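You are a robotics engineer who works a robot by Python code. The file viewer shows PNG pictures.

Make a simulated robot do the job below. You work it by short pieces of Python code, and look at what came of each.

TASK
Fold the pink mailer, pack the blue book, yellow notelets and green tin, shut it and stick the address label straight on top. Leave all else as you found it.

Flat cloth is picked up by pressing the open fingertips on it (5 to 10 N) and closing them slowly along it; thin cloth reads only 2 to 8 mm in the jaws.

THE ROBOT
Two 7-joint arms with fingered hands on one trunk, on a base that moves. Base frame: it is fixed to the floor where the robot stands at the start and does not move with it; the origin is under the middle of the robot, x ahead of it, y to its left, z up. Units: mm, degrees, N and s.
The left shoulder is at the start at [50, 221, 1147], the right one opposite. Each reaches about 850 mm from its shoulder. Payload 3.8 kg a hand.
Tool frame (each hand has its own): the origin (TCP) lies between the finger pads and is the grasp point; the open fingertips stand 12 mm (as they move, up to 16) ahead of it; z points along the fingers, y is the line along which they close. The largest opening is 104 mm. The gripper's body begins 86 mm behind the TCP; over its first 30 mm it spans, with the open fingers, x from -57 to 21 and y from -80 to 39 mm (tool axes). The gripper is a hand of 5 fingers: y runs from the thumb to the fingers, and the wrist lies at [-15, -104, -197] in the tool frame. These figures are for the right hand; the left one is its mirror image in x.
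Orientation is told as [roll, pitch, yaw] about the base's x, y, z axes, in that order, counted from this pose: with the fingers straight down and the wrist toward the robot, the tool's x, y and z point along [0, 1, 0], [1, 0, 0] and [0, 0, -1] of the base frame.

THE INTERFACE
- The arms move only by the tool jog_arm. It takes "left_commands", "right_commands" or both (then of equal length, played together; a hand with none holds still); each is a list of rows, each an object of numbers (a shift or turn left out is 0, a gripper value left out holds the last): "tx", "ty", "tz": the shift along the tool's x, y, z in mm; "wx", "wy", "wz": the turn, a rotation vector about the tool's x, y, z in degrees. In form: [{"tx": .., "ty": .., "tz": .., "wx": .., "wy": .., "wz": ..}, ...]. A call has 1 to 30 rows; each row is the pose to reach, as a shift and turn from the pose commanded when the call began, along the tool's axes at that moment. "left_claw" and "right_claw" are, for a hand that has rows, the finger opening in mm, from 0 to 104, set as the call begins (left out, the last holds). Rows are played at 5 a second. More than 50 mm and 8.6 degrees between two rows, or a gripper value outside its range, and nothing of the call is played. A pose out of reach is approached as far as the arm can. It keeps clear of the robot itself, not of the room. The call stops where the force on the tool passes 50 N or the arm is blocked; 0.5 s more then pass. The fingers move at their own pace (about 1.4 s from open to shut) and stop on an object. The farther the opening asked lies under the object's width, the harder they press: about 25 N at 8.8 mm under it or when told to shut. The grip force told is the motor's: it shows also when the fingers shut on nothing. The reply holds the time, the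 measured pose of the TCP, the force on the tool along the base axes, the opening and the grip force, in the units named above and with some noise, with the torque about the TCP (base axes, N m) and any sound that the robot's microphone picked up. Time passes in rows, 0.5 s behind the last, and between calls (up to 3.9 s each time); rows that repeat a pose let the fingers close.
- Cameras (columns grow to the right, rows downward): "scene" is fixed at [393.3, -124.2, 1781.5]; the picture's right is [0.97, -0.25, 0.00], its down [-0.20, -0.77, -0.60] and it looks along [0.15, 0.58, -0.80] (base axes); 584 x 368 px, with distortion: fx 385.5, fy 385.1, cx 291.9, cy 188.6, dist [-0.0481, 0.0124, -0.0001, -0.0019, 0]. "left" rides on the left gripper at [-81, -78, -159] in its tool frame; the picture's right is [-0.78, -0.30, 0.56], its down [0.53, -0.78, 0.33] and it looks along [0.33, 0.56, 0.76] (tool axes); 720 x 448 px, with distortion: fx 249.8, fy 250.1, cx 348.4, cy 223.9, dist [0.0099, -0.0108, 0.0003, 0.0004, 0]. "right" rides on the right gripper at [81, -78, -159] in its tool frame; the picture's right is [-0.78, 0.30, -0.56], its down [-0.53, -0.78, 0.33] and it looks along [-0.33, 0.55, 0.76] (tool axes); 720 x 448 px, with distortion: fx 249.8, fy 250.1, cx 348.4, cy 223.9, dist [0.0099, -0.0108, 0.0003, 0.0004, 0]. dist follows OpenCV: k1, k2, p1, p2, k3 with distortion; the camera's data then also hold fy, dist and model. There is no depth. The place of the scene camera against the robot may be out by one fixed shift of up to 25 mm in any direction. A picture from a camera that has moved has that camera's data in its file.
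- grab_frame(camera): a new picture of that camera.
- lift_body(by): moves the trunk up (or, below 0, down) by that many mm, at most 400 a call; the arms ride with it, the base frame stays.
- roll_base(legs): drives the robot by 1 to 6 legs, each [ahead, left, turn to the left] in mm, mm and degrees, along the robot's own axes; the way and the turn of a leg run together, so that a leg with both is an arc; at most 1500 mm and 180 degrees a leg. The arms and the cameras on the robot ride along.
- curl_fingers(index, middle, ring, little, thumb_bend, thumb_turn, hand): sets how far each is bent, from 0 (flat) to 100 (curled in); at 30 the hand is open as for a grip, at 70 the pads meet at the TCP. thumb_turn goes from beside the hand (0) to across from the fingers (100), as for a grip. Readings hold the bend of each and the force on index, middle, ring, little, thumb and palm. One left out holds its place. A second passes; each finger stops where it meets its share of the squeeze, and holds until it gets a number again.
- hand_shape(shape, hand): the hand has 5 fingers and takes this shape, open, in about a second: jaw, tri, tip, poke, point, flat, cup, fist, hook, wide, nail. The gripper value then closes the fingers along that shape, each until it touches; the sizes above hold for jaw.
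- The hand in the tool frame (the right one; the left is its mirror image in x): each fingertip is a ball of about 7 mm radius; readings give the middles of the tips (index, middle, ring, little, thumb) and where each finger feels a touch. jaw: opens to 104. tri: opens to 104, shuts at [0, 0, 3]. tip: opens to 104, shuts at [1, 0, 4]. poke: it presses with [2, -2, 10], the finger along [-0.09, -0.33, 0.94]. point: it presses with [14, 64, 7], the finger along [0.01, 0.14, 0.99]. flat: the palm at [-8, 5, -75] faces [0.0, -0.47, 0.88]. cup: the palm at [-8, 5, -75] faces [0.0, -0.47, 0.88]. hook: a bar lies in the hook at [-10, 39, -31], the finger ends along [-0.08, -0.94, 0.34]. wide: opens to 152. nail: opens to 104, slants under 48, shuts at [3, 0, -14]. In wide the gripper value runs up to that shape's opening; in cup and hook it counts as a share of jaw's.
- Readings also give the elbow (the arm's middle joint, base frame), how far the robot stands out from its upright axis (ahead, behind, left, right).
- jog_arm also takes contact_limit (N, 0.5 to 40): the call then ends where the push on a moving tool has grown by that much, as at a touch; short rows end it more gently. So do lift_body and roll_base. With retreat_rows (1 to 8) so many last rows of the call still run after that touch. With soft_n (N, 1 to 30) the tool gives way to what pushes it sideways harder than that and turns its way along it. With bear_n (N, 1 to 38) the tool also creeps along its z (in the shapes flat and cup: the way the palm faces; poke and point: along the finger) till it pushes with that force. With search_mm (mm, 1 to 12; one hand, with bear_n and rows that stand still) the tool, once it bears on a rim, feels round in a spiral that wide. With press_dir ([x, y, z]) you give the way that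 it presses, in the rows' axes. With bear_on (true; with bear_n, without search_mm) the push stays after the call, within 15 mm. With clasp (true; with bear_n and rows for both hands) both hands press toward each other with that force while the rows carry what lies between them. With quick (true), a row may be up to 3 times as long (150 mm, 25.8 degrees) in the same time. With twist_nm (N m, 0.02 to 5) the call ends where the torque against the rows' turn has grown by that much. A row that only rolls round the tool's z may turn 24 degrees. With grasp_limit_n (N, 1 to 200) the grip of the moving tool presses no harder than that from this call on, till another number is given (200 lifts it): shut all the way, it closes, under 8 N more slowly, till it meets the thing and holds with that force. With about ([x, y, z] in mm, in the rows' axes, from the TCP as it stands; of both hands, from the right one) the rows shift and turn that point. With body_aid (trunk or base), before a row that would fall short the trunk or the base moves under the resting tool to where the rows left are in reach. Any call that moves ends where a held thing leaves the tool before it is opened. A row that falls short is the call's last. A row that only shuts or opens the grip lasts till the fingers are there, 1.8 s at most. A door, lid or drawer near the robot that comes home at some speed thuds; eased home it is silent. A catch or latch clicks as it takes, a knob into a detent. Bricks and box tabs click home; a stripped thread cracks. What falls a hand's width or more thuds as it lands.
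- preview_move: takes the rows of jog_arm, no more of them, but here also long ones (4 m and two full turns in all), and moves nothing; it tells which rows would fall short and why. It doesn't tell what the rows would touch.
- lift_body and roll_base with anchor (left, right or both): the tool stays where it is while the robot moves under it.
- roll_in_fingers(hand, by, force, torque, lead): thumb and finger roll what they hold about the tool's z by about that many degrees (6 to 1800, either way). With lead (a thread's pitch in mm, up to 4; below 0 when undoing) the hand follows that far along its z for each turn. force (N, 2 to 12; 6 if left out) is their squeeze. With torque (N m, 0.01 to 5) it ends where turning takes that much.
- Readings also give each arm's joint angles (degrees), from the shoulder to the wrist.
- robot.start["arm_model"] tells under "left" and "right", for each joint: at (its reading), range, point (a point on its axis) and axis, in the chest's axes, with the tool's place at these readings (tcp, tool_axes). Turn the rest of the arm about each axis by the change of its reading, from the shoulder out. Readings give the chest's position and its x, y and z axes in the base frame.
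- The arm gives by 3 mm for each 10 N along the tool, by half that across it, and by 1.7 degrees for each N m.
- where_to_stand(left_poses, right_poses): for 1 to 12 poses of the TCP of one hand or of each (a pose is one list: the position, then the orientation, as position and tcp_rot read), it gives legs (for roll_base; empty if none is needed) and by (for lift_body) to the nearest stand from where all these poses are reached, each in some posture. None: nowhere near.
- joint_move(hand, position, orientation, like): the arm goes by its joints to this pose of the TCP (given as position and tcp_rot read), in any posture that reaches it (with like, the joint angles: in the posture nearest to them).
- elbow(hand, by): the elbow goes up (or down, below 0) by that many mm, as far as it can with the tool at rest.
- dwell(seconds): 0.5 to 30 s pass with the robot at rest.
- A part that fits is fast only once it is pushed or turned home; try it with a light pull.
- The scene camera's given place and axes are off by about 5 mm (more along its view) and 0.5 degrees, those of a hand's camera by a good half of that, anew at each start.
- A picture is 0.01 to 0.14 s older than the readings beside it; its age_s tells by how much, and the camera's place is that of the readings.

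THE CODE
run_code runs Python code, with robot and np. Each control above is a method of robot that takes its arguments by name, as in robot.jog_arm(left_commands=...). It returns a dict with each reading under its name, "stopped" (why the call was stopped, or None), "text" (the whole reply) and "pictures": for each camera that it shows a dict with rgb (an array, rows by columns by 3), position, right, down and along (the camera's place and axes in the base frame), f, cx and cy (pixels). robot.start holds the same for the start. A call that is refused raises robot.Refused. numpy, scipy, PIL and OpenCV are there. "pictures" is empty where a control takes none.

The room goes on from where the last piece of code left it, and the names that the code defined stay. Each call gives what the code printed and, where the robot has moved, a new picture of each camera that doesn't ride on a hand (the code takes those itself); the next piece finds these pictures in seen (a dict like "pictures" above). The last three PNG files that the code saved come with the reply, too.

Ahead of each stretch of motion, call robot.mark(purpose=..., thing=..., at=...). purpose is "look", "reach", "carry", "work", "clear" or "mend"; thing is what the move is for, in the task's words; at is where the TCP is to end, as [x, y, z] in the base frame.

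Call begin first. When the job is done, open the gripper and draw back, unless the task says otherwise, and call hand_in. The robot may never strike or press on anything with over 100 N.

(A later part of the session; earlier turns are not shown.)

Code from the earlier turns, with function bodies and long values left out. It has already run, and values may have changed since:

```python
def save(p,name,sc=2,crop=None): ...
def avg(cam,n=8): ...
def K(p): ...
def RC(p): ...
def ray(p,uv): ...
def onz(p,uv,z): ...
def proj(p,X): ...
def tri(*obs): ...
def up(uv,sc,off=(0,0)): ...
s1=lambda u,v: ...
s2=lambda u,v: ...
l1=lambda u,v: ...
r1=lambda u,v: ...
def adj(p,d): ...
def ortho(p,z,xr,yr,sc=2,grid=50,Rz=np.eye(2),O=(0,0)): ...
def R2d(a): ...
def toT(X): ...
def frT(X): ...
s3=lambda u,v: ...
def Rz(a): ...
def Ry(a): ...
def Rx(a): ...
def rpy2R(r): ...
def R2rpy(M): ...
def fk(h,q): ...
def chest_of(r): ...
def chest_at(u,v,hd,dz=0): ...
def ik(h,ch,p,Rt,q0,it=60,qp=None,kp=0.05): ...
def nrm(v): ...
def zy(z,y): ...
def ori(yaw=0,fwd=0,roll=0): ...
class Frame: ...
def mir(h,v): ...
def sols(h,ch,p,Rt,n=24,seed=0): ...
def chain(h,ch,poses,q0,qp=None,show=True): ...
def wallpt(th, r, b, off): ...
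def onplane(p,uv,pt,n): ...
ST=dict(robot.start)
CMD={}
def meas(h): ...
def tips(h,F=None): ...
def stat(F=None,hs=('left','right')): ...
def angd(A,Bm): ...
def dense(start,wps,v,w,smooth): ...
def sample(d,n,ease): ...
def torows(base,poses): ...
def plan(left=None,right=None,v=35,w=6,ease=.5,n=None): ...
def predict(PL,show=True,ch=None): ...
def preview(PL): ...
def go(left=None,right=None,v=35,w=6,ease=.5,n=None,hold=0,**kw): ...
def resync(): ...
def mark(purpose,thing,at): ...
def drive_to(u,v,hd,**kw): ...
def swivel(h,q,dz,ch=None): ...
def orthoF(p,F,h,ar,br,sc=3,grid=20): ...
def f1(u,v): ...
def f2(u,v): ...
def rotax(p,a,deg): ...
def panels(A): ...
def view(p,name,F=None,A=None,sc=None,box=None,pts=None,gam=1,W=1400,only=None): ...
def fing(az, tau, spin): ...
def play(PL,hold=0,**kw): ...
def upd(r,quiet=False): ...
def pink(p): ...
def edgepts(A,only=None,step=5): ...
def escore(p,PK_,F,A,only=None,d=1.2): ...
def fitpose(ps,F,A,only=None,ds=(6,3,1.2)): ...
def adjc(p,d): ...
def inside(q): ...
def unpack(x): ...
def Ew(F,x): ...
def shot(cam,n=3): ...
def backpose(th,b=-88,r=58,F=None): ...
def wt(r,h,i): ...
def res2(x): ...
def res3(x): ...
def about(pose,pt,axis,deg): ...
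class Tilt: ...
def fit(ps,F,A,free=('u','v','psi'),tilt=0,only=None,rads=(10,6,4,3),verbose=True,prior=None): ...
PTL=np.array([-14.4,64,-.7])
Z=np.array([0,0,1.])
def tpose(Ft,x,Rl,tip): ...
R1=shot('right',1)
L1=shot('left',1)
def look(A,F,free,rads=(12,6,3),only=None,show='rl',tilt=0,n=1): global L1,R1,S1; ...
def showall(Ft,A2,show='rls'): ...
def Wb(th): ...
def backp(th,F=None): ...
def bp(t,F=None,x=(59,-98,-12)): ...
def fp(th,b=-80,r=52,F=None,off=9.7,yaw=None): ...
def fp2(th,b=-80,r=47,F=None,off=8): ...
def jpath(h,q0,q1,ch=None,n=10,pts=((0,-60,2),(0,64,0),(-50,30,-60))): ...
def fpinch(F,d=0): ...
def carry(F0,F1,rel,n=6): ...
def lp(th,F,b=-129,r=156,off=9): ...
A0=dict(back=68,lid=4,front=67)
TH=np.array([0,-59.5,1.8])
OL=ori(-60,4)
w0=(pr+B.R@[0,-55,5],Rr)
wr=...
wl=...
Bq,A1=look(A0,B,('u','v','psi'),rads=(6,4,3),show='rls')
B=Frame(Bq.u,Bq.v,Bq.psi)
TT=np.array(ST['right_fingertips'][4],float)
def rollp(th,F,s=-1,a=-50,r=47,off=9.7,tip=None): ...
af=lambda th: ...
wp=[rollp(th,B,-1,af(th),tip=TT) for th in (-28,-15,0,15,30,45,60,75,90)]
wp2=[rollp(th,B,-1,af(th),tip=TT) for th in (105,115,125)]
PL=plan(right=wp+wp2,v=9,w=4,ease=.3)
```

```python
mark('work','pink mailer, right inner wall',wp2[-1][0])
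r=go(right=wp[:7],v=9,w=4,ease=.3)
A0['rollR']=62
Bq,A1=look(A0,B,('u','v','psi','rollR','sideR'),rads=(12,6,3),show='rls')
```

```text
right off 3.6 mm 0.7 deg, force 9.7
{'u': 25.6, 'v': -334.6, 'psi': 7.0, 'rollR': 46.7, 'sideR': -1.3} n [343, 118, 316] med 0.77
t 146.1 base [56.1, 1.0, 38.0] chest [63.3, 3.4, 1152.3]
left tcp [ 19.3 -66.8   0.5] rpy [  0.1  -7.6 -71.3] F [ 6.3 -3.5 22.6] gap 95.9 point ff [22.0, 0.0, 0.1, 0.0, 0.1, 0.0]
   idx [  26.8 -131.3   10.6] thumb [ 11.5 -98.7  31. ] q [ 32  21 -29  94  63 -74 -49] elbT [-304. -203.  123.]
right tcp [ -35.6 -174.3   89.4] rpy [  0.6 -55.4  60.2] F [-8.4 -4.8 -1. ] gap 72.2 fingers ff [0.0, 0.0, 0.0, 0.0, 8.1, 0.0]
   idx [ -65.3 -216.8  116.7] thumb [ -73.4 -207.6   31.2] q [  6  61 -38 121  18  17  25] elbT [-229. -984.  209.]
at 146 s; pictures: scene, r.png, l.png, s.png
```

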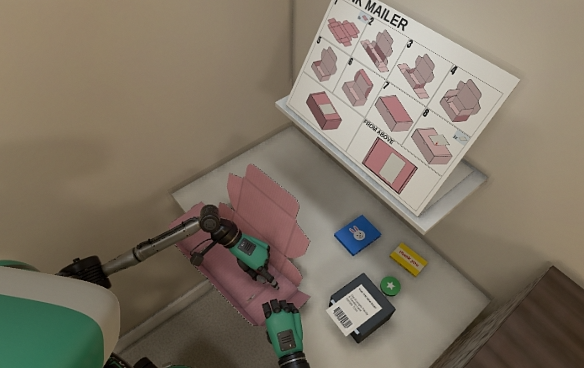

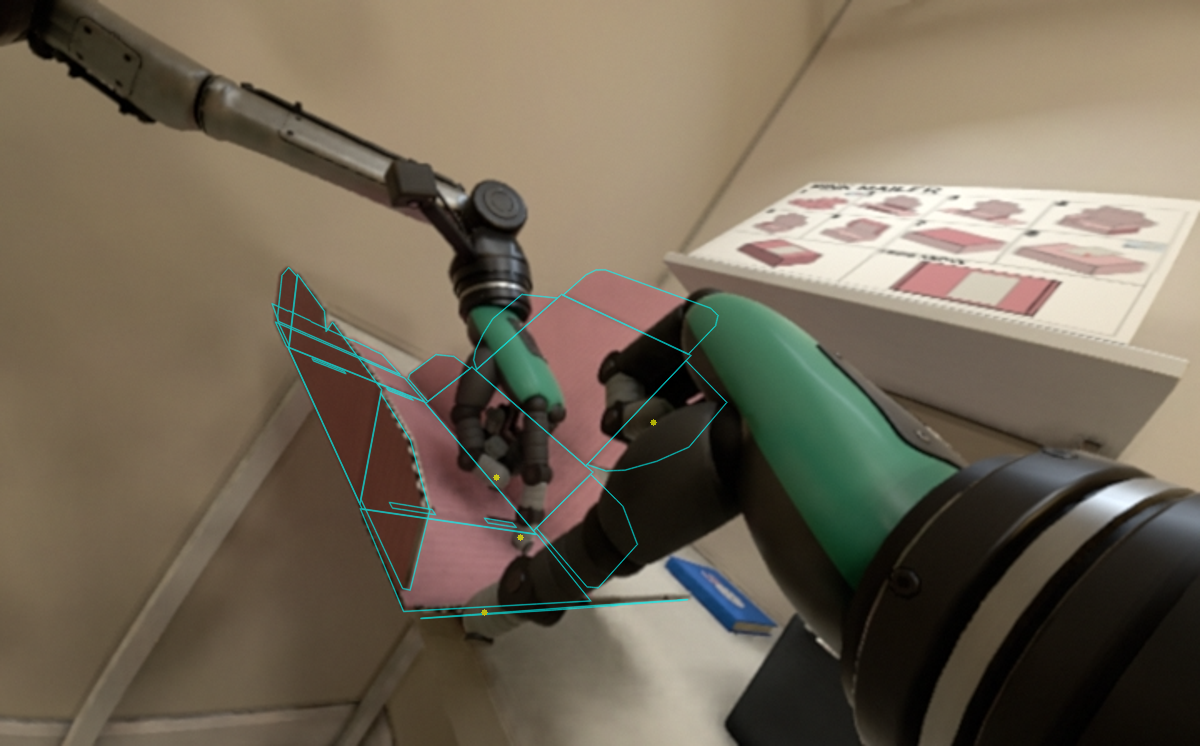

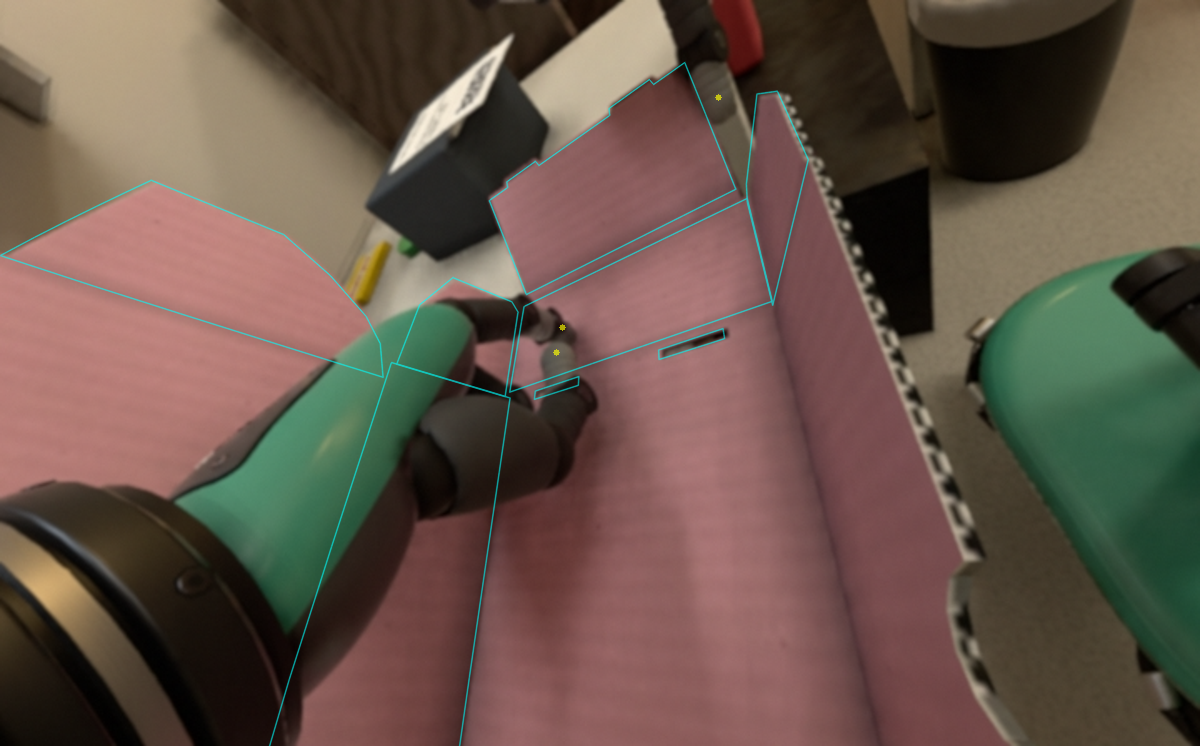

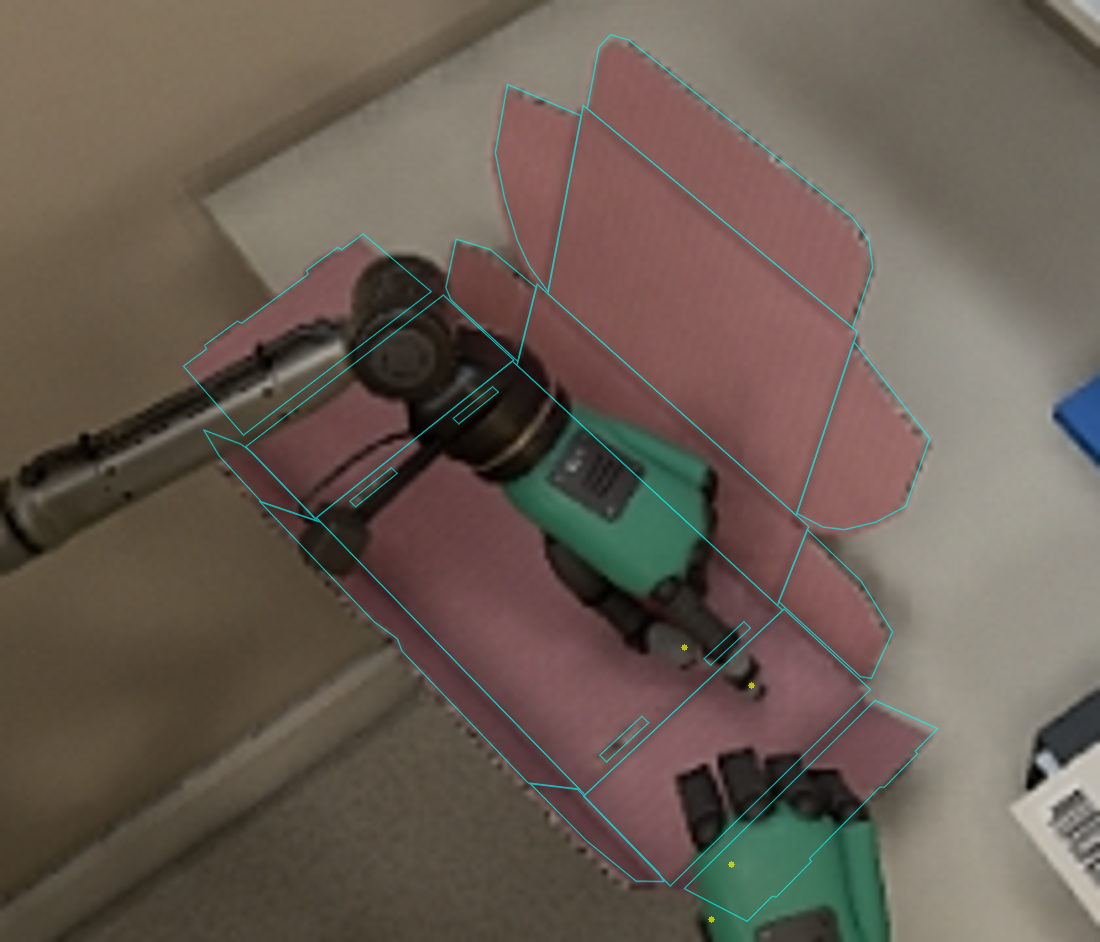

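```python
for k in ST:
    if k.startswith('right_'): print(k,ST[k])
view(L1,'l.png',box=(330,0,500,140),W=1200); view(R1,'r.png',box=(220,280,440,420),W=1200);
```

```text
right_position [427.0, 200.9, 868.0]
right_tcp_rot [0.6, -55.4, 91.3]
right_force [-4.7, -8.4, -1.0]
right_wrist_torque [-0.36, 0.26, -0.17]
right_finger_gap 72.2
right_gripper_force 4.3
right_shape fingers
right_bend [100.0, 100.0, 100.0, 100.0, 8.0, 94.0]
right_finger forces [0.0, 0.0, 0.0, 0.0, 8.1, 0.0]
right_fingertips [[5.3, -6.9, -58.0], [-10.0, -6.6, -57.5], [-25.5, -8.7, -62.0], [-37.0, -9.0, -66.8], [16.3, -75.0, -6.1]]
right_joint angles [6.4, 61.3, -37.7, 121.4, 18.4, 17.1, 25.2]
right_elbow [400.1, -328.1, 987.8]
right_mean force [-0.06, 0.0, 0.25]
right_touch [None, None, None, None, [11.1, -72.5, -2.9]]
at 146 s; pictures: l.png, r.png
```

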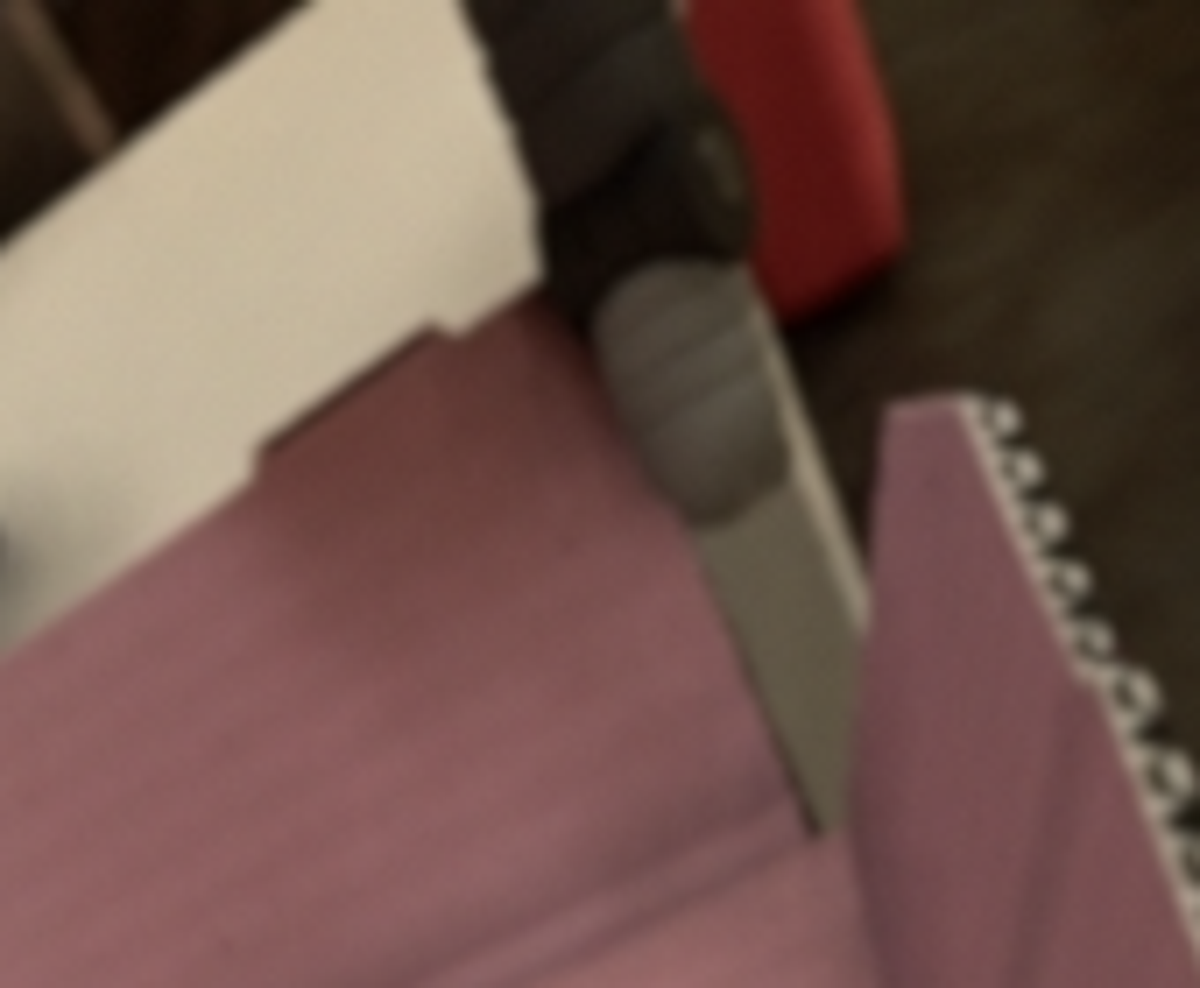

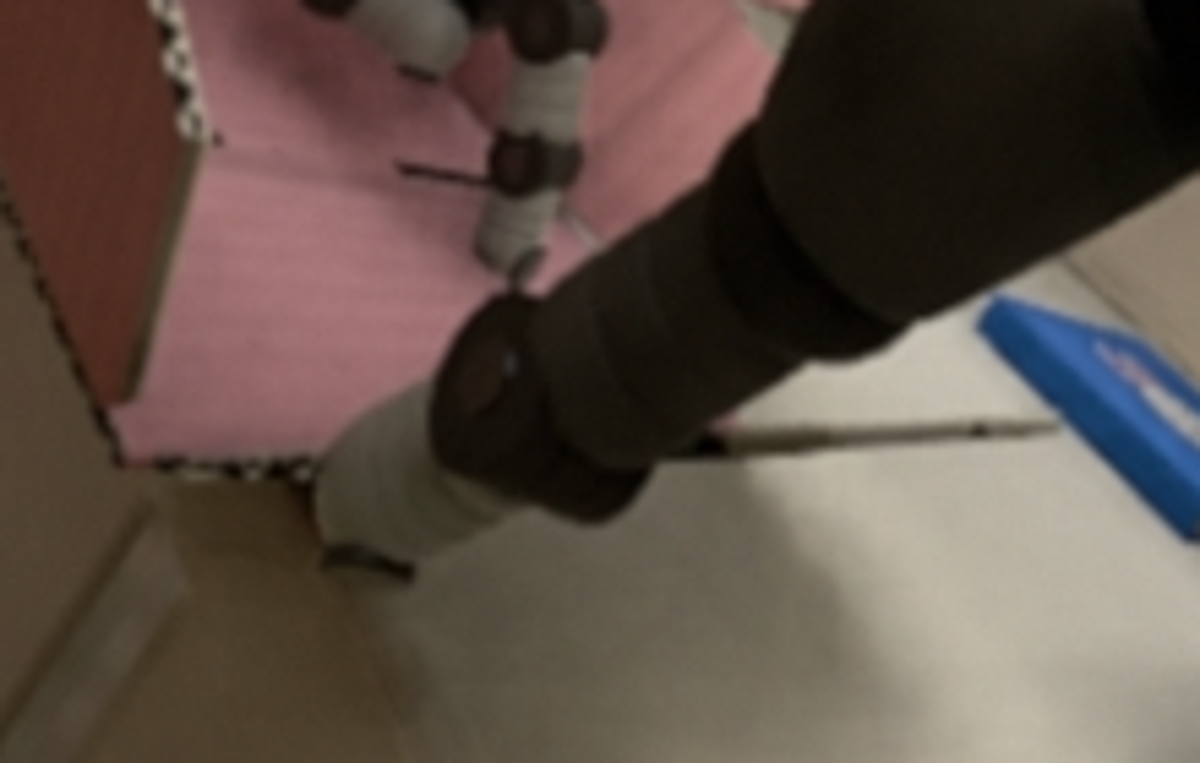

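```python
B=Frame(Bq.u,Bq.v,Bq.psi); resync()
TT=np.array([5,-59,2.])
print(B.inv(CMD['right'][0]+CMD['right'][1]@TT))
wp=[B.pose([-80,-214,29],ori(60,56),TT),B.pose([-84,-240,13],ori(60,58),TT)]
mark('mend','pink mailer, right inner wall',wp[-1][0])
r=go(right=wp,v=12,w=4,ease=.4)
A0['rollR']=28
Bq,A1=look(A0,B,('u','v','psi','rollR'),rads=(12,6,3),show='rl'); print(ST['right_fingertips'],ST['right_bend'])
```

```text
[ -55.77422249 -199.46080419   39.72906072]
  right off 4.9 mm 0.6 deg, force 0.4
{'u': 24.8, 'v': -334.2, 'psi': 6.6, 'rollR': 7.9} n [313, 127, 328] med 0.68
t 148.3 base [56.2, 1.1, 38.0] chest [64.0, 3.2, 1152.4]
left tcp [ 20.4 -68.2   0.6] rpy [ -0.2  -7.8 -70.8] F [ 5.1 -4.5 22.8] gap 0.1 point ff [23.4, 0.1, 0.1, 0.1, 0.0, 0.0]
   idx [  27.7 -131.6    8.6] thumb [  12.9 -100.    31.3] q [ 32  20 -29  94  63 -74 -49] elbT [-304. -203.  123.]
right tcp [ -59.1 -214.4   63.8] rpy [ -0.7 -58.5  61. ] F [ 0.  -0.4  0.2] gap 69.7 fingers ff [0.1, 0.0, 0.0, 0.0, 0.0, 0.0]
   idx [ -90.  -257.8   88.2] thumb [ -84.7 -244.9    5.3] q [ -7  64 -31 119  20  30  19] elbT [ -260. -1002.   222.]
[[5.3, -6.9, -58.0], [-10.0, -6.6, -57.5], [-25.5, -8.7, -62.0], [-37.0, -9.0, -66.8], [7.6, -70.3, -2.9]] [100.0, 100.0, 100.0, 100.0, 18.0, 98.0]
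at 148 s; pictures: scene, r.png, l.png
```

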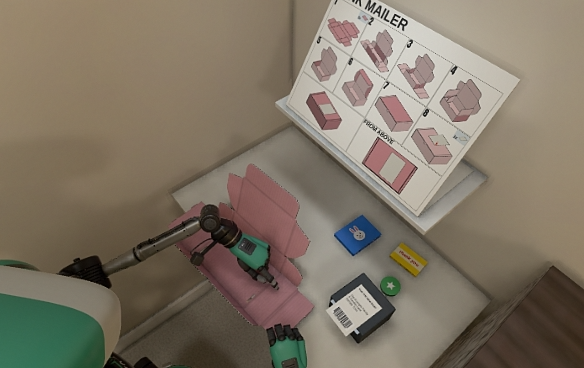

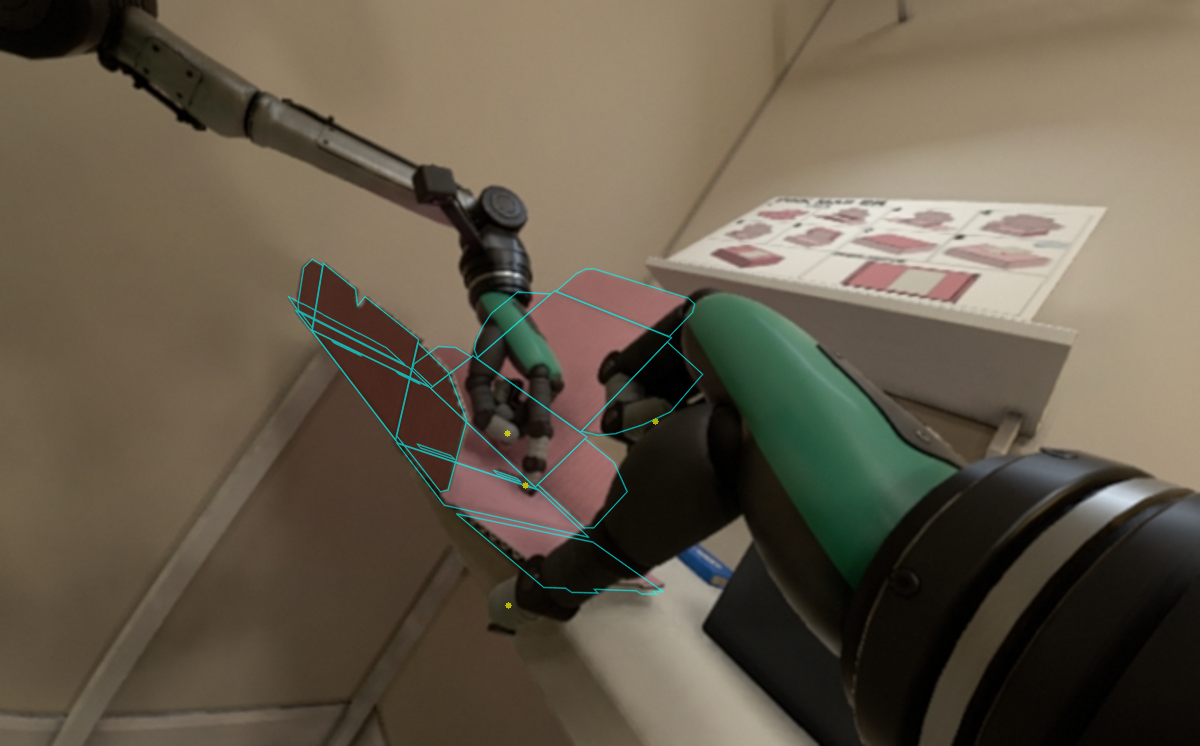

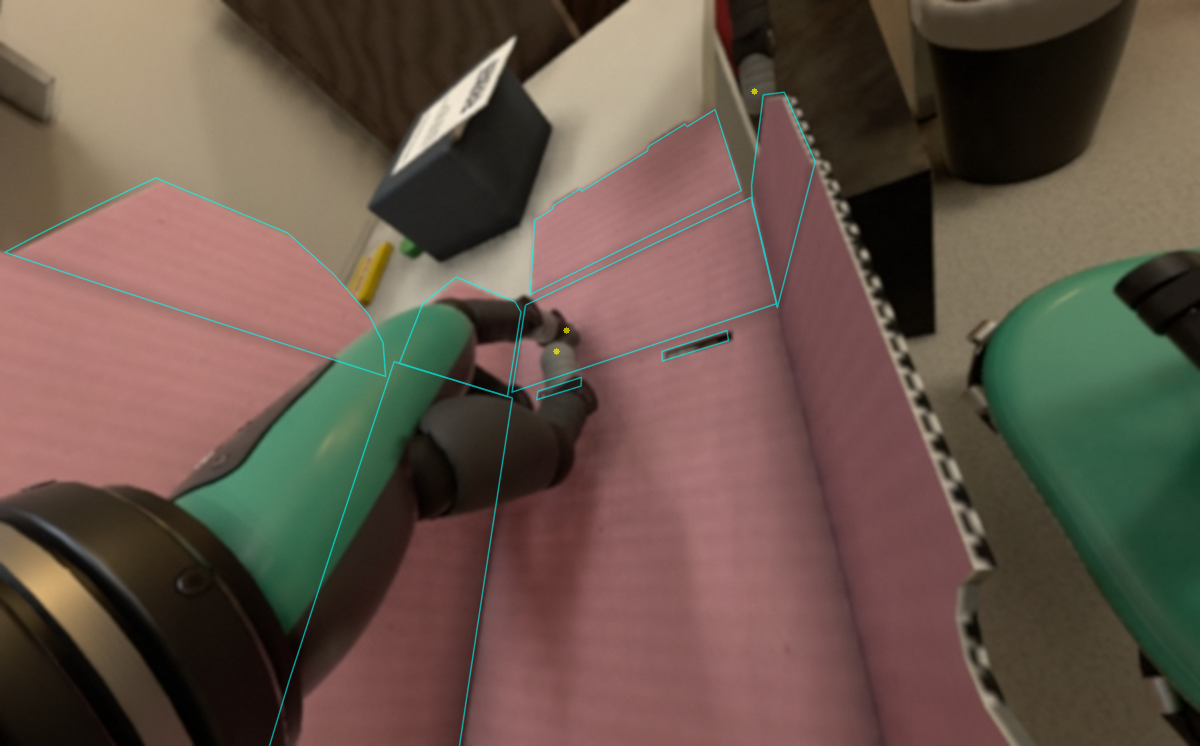

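```python
B=Frame(Bq.u,Bq.v,Bq.psi)
R1=shot('right',5); L1=shot('left',5); S1=shot('scene',5)
A0['rollR']=12
view(R1,'r.png',B,A0,box=(260,290,420,390),W=1400,only=['inR','sideR']); view(R1,'r0.png',box=(260,290,420,390),W=1400,gam=.6)
view(L1,'l.png',B,A0,box=(300,50,470,200),W=1200,only=['inR','sideR']);
print(B.inv(R1['position']),B.inv(L1['position']))
```

```text
[-217.70370137 -327.99441515   77.43041351] [-87.8363999   -0.89817041 143.46823295]
at 148 s; pictures: r.png, r0.png, l.png
```

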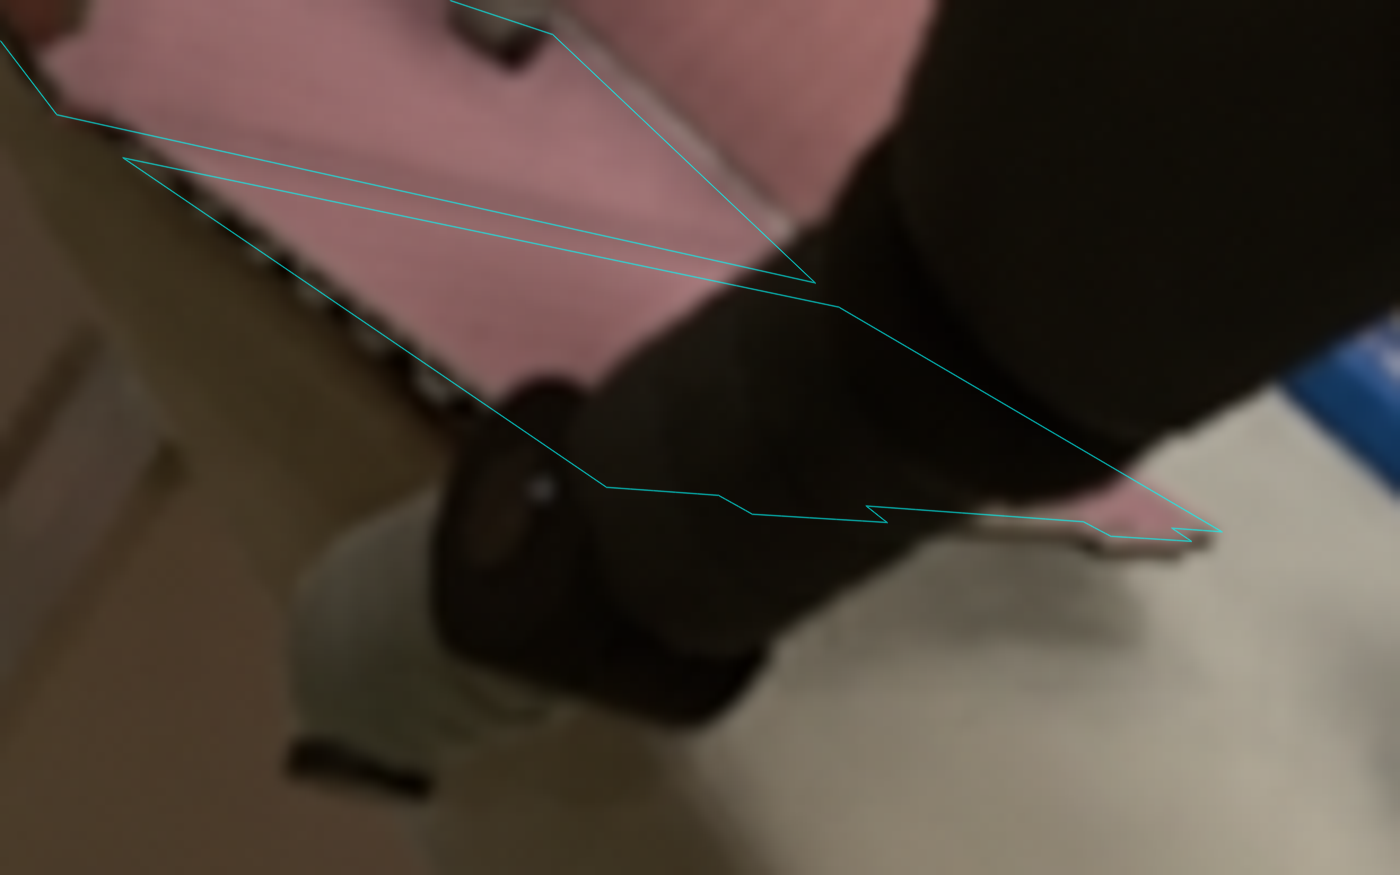

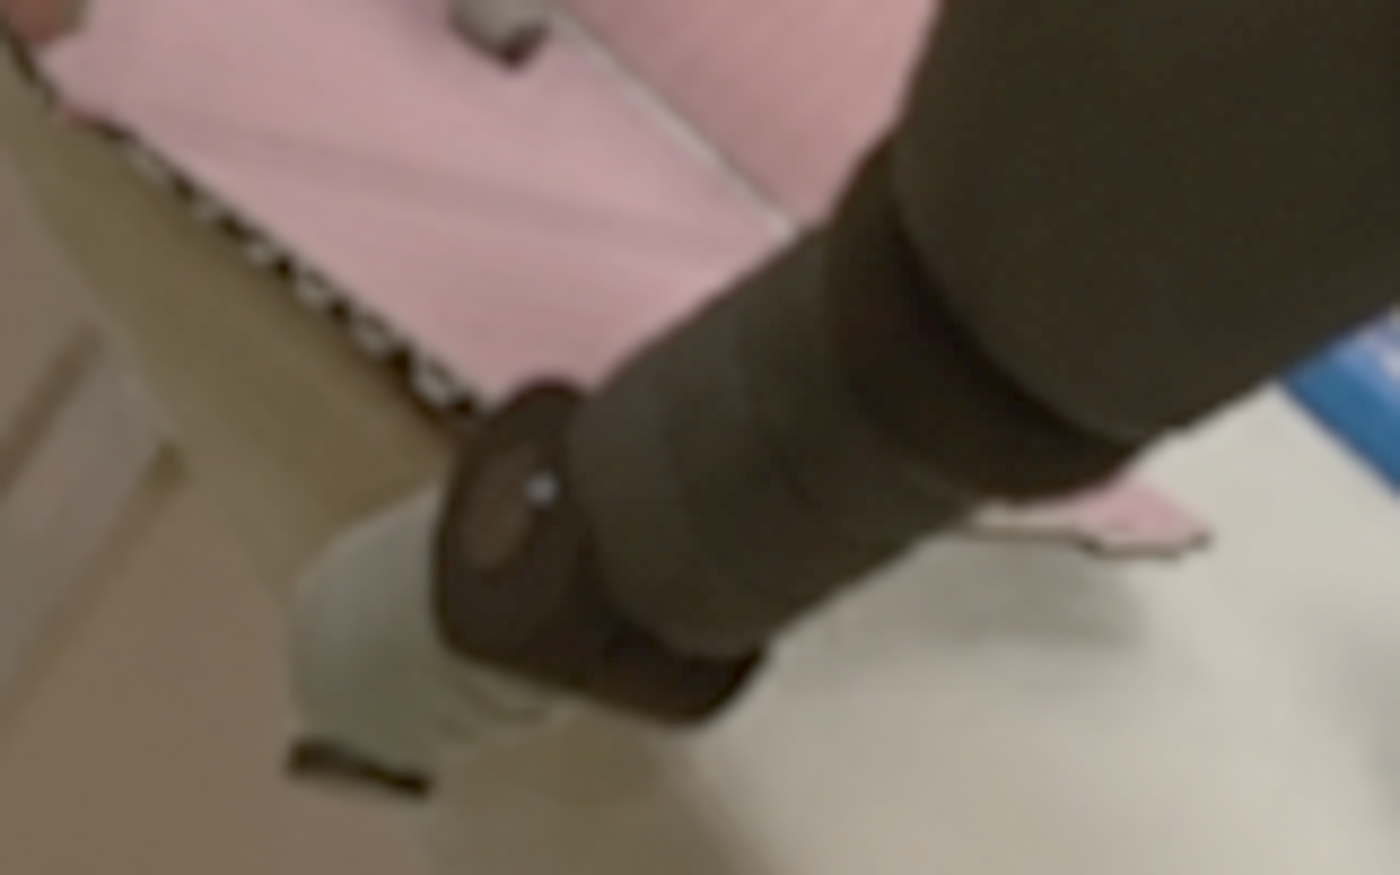

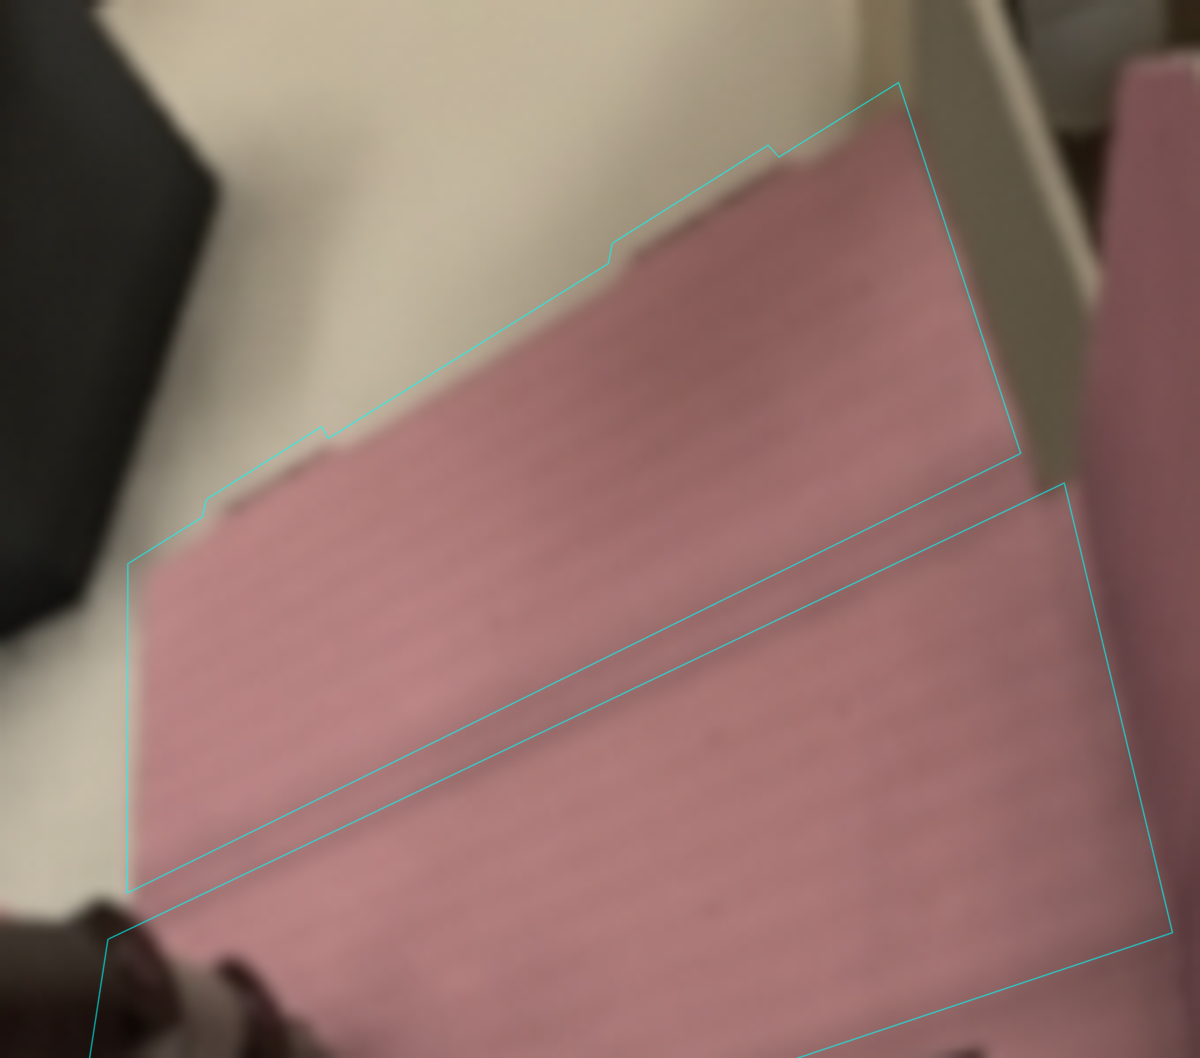

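```python
TT=np.array([5,-64,0.])
Ro=ori(60,60)
mark('work','pink mailer, right inner wall',B.pose([0,-165,50],ori(62,48),TT)[0])
r=go(right=[B.pose([-73,-246,-3],Ro,TT)],n=3,ease=.3)
TT=np.array(ST['right_fingertips'][4],float); print(TT,ST['right_bend'],tips('right',B)[4].round(1))
wp=[B.pose(x,Ro,TT) for x in ([-67,-243,-1],[-61.5,-240,3],[-55,-238,9],[-45,-236,12],[-20,-232,15])]
r=go(right=wp,v=6,ease=.2)
A0['rollR']=28
Bq,A1=look(A0,B,('u','v','psi','rollR'),rads=(12,6,3),show='rl'); print(ST['right_fingertips'][4],ST['right_bend'],ST['right_touch'])
```

```text
[  7.6 -70.3  -2.9] [100.0, 100.0, 100.0, 100.0, 18.0, 98.0] [ -77.7 -248.9   -7.6]
  right off 1.8 mm 0.5 deg, force 2.3
{'u': 20.1, 'v': -332.3, 'psi': 8.4, 'rollR': 26.2} n [397, 103, 346] med 0.82
t 152.2 base [56.4, 1.5, 38.1] chest [65.7, 4.8, 1152.4]
left tcp [ 24.  -69.3  -0.1] rpy [ -0.2  -8.1 -72.6] F [ 5.7 -1.6 26.3] gap 96.2 point ff [25.8, 0.1, 0.0, 0.0, 0.0, 0.0]
   idx [  27.1 -129.9    6.8] thumb [  15.4 -100.7   30.7] q [ 32  21 -29  94  63 -74 -49] elbT [-301. -199.  120.]
right tcp [   3.5 -205.9   72.6] rpy [  0.5 -59.6  57.8] F [-1.2 -2.   0.2] gap 72.1 fingers ff [0.1, 0.0, 0.0, 0.0, 1.5, 0.0]
   idx [ -29.1 -248.7   96. ] thumb [ -26.  -237.2   10.3] q [ 10  59 -38 110  15  28  30] elbT [-219. -974.  204.]
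[8.3, -75.1, -4.8] [100.0, 100.0, 100.0, 100.0, 10.0, 93.0] [None, None, None, None, [12.2, -60.9, -17.7]]
at 152 s; pictures: scene, r.png, l.png
```

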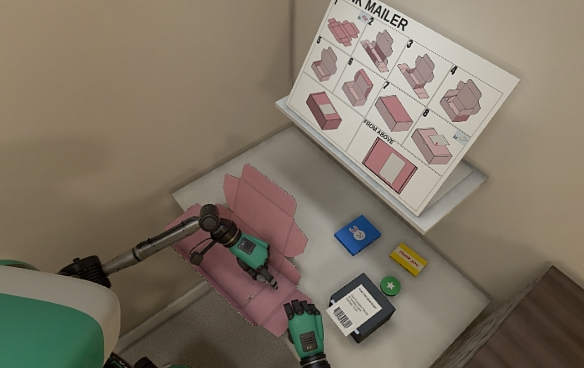

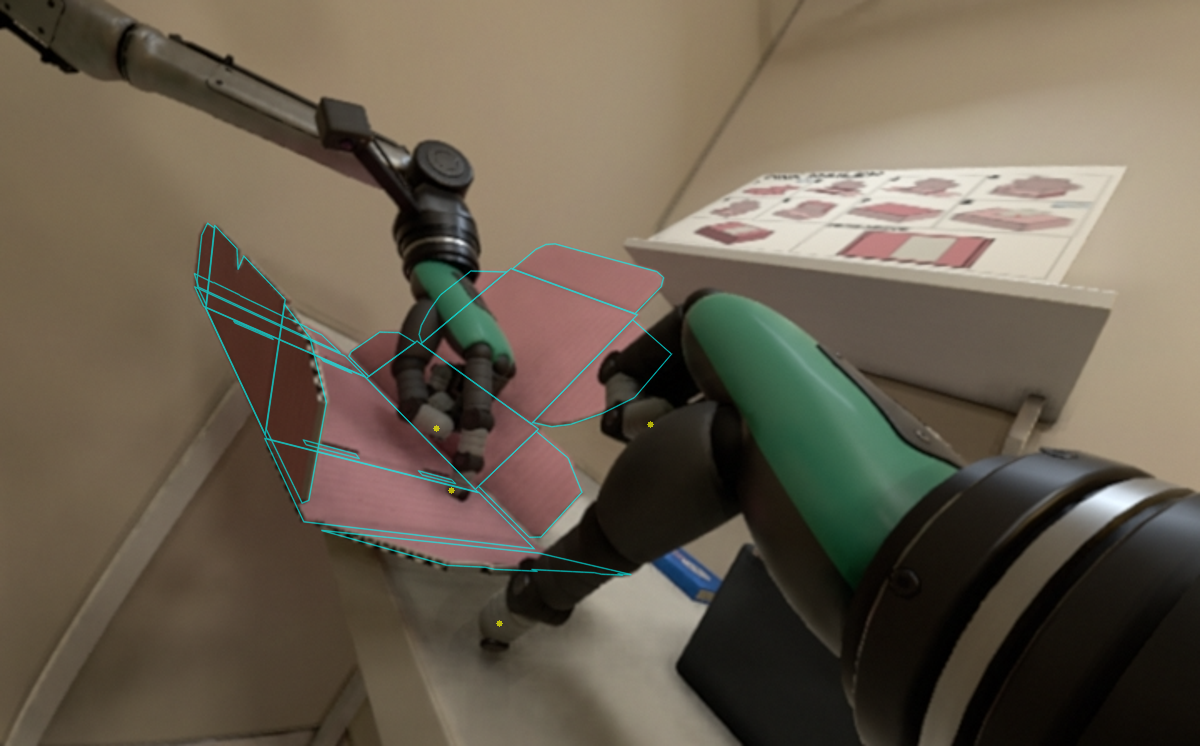

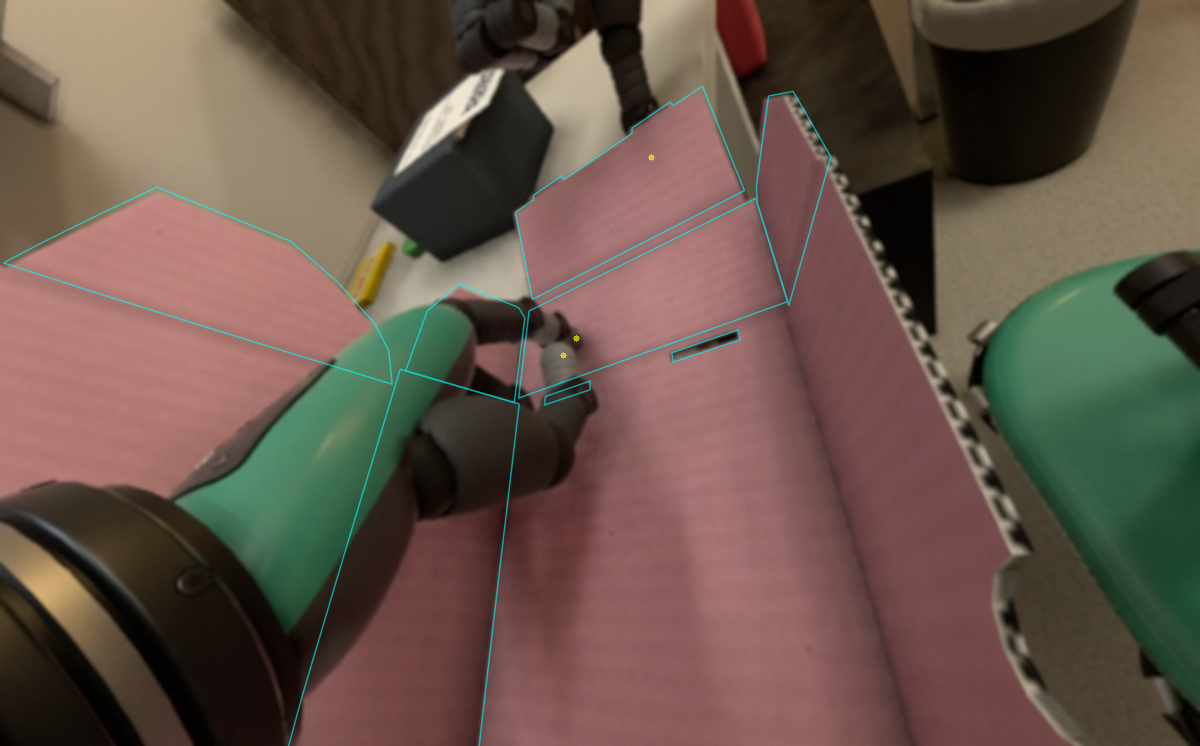

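```python
B=Frame(Bq.u,Bq.v,Bq.psi); TT=np.array([9,-77,-6.])
def rollq(th,F,s,a,r,tip,off=9.5,yaw=58):
    t=np.radians(th); c=np.array([175.5+1.5*np.cos(t/2),1.5+5*np.sin(t/2)])
    x_=[a,s*(c[0]+r*np.cos(t)+off*np.sin(t)),c[1]+r*np.sin(t)-off*np.cos(t)]
    return F.pose(x_,ori(-s*yaw,np.interp(th,[0,60,130],[60,59,52])),tip)
wp=[rollq(th,B,-1,-24,np.interp(th,[20,60,130],[57,48,45]),TT) for th in (30,45,60,75,90,105,118,128)]
PL=plan(right=wp,v=8,w=4,ease=.3); predict(PL)
for p,Rm in PL['right'][::3]+PL['right'][-1:]: print(B.inv(p+Rm@TT).round(),B.inv(p+Rm@[8.5,28,-24]).round(),B.inv(p+Rm@[-45,28,-28]).round())
r=play(PL,hold=6)
A0['rollR']=125
Bq,A1=look(A0,B,('u','v','psi','rollR'),rads=(12,6,3),show='rl'); print(ST['right_fingertips'][4],ST['right_bend'],ST['right_touch'])
```

```text
pred right 14 rows; err 0.0 q [ 24  52 -48 118  13   3  32] elb [-184. -940.  183.] elb v -976.0 -940.0 wr v max -654.0 wr [ -26. -654.  143.]
[ -26. -235.   15.] [  -6. -204.  115.] [  38. -235.  117.]
[ -24. -221.   31.] [  -3. -189.  131.] [  40. -220.  133.]
[ -24. -201.   46.] [  -2. -167.  144.] [  41. -198.  146.]
[ -24. -179.   52.] [   0. -141.  149.] [  44. -172.  151.]
[ -24. -160.   49.] [   2. -119.  144.] [  46. -150.  146.]
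[ -24. -156.   47.] [   3. -114.  141.] [  47. -145.  144.]
{'u': 19.4, 'v': -332.9, 'psi': 8.9, 'rollR': 114.0} n [338, 89, 316] med 0.83
t 156.7 base [56.1, 1.1, 38.1] chest [63.2, 5.0, 1152.1]
left tcp [ 22.8 -67.2  -0.3] rpy [  0.1  -7.7 -73.2] F [ 2.   4.2 25.1] gap 0.0 point ff [24.7, 0.0, 0.0, 0.0, 0.1, 0.0]
   idx [  26.8 -130.9    9. ] thumb [ 13.9 -98.8  30.3] q [ 32  21 -29  94  63 -74 -49] elbT [-304. -196.  124.]
right tcp [  11.5 -116.7  103.2] rpy [ -0.5 -51.9  58.1] F [ 0.3 -1.3  0.5] gap 75.1 fingers ff [0.0, 0.0, 0.1, 0.0, 2.0, 0.1]
   idx [ -19.8 -155.9  133.5] thumb [ -24.  -169.8   45.7] q [ 26  52 -49 117  13   3  33] elbT [-179. -940.  183.]
[1.9, -84.6, -14.8] [100.0, 100.0, 100.0, 100.0, 0.0, 100.0] [None, None, None, None, [5.6, -82.1, -10.1]]
at 157 s; pictures: scene, r.png, l.png
```

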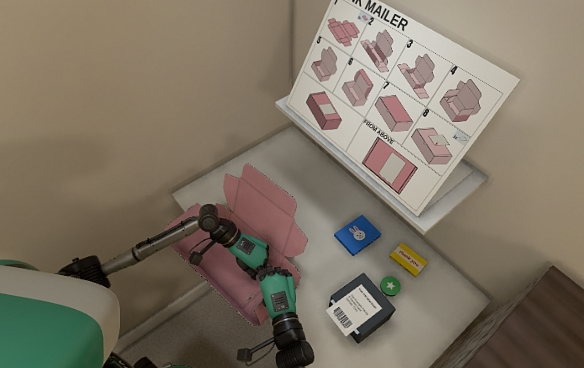

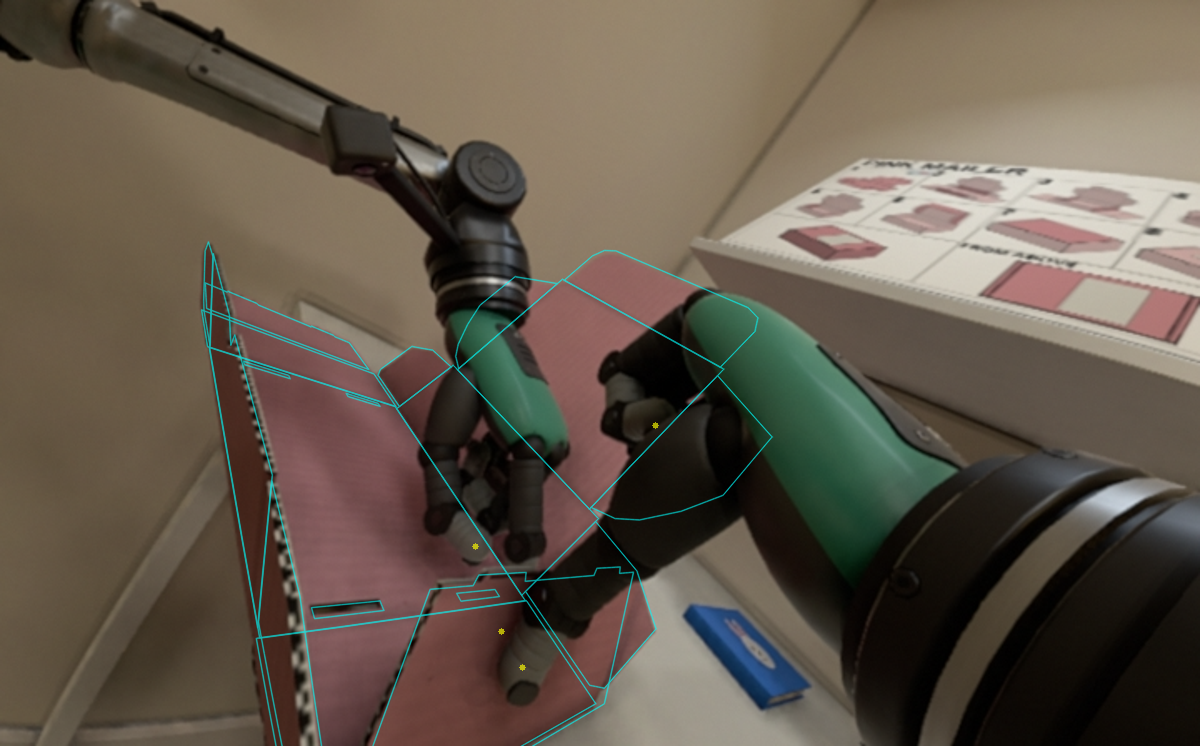

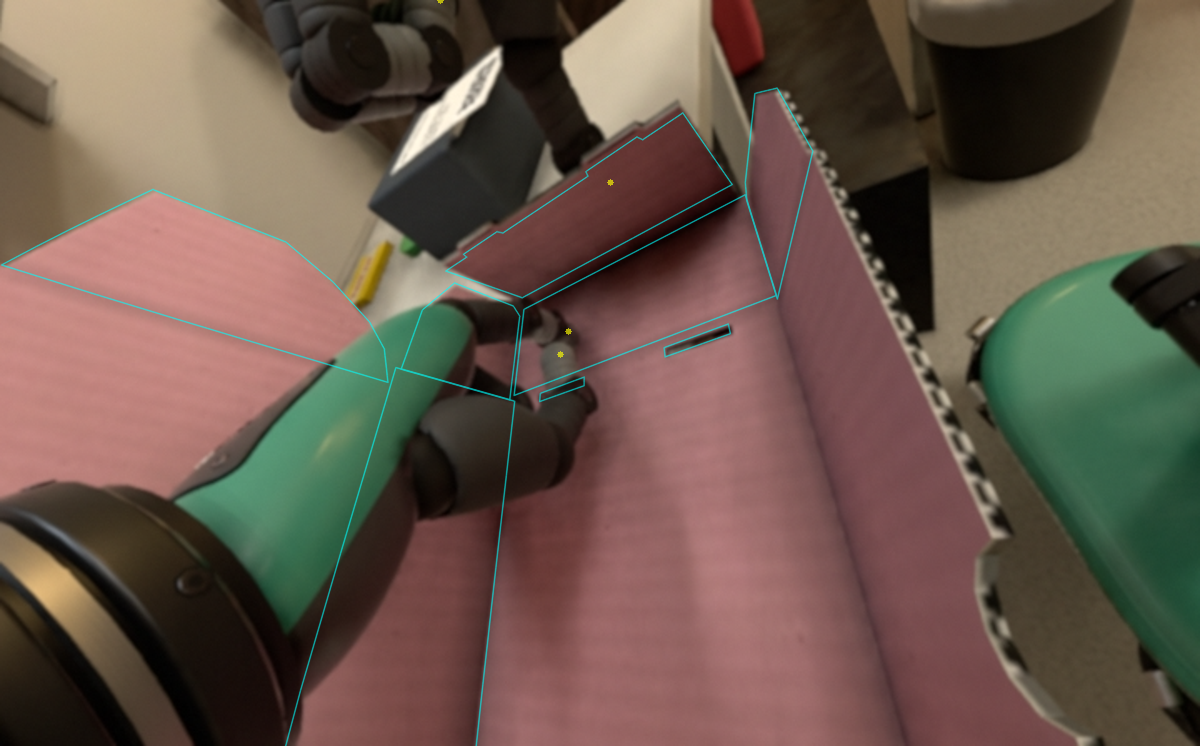

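```python
B=Frame(Bq.u,Bq.v,Bq.psi); TT=np.array([1.9,-84.6,-14.8]); resync()
def rollq(th,F,s,a,r,tip,off=9.5,yaw=58,pitch=52):
    t=np.radians(th); c=np.array([173.5+7*np.cos(t/2),1.5+7*np.sin(t/2)])
    x_=[a,s*(c[0]+r*np.cos(t)+off*np.sin(t)),c[1]+r*np.sin(t)-off*np.cos(t)]
    return F.pose(x_,ori(-s*yaw,pitch),tip)
for th in (110,114,118): print(th,B.inv(rollq(th,B,-1,-24,41,TT)[0]+rollq(th,B,-1,-24,41,TT)[1]@TT).round(1))
Lp=lambda x,yaw=-66,pit=-7: B.pose(x,ori(yaw,pit),PTL)
print(B.inv(CMD['left'][0]+CMD['left'][1]@PTL))
Lw=[Lp([27,-128,14],-73),Lp([27,-112,22],-72),Lp([26,-10,22],-66),Lp([26,10,13],-65)]
PLl=plan(left=Lw,n=10,ease=.6)
ths=[119,125,129,133,138,144,151,158,165,170]
PL={'left':PLl['left'],'right':[rollq(t,B,-1,-24,41,TT) for t in ths]}
predict(PL); preview(PL)
for (p,Rm),(p2,R2),t in zip(PL['left'],PL['right'],ths): print(t,B.inv(p+Rm@PTL).round(),B.inv(p2+R2@TT).round(),B.inv(p2+R2@[-20,35,-24]).round())
```

```text
110 [ -24.  -172.4   49. ]
114 [ -24.  -169.3   48.7]
118 [ -24.  -166.2   48.2]
[  27.27627635 -132.00773029    8.94389694]
pred left 10 rows; err 0.0 q [ 32  34 -23  99  62 -85 -42] elb [-329. -139.  152.] elb v -200.0 -139.0 wr v max -184.0 wr [ -12. -184.  229.]
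pred right 10 rows; err 0.0 q [ 26  45 -52 113  10   2  31] elb [-181. -910.  161.] elb v -937.0 -910.0 wr v max -620.0 wr [ -29. -620.  122.]
preview: ['every row is in reach']
119 [  27. -132.   10.] [ -24. -165.   48.] [  30. -121.  148.]
125 [  27. -131.   11.] [ -24. -161.   47.] [  30. -116.  147.]
129 [  27. -130.   12.] [ -24. -158.   46.] [  30. -113.  146.]
133 [  27. -128.   14.] [ -24. -155.   44.] [  30. -111.  144.]
138 [  27. -103.   22.] [ -24. -152.   43.] [  30. -107.  142.]
144 [ 27. -73.  22.] [ -24. -148.   40.] [  30. -103.  140.]
151 [ 26. -45.  22.] [ -24. -144.   36.] [ 30. -99. 136.]
158 [ 26. -21.  22.] [ -24. -140.   33.] [ 30. -96. 132.]
165 [26. -1. 18.] [ -24. -137.   28.] [ 30. -93. 128.]
170 [26. 10. 13.] [ -24. -135.   25.] [ 30. -91. 125.]
at 157 s; pictures: scene
```

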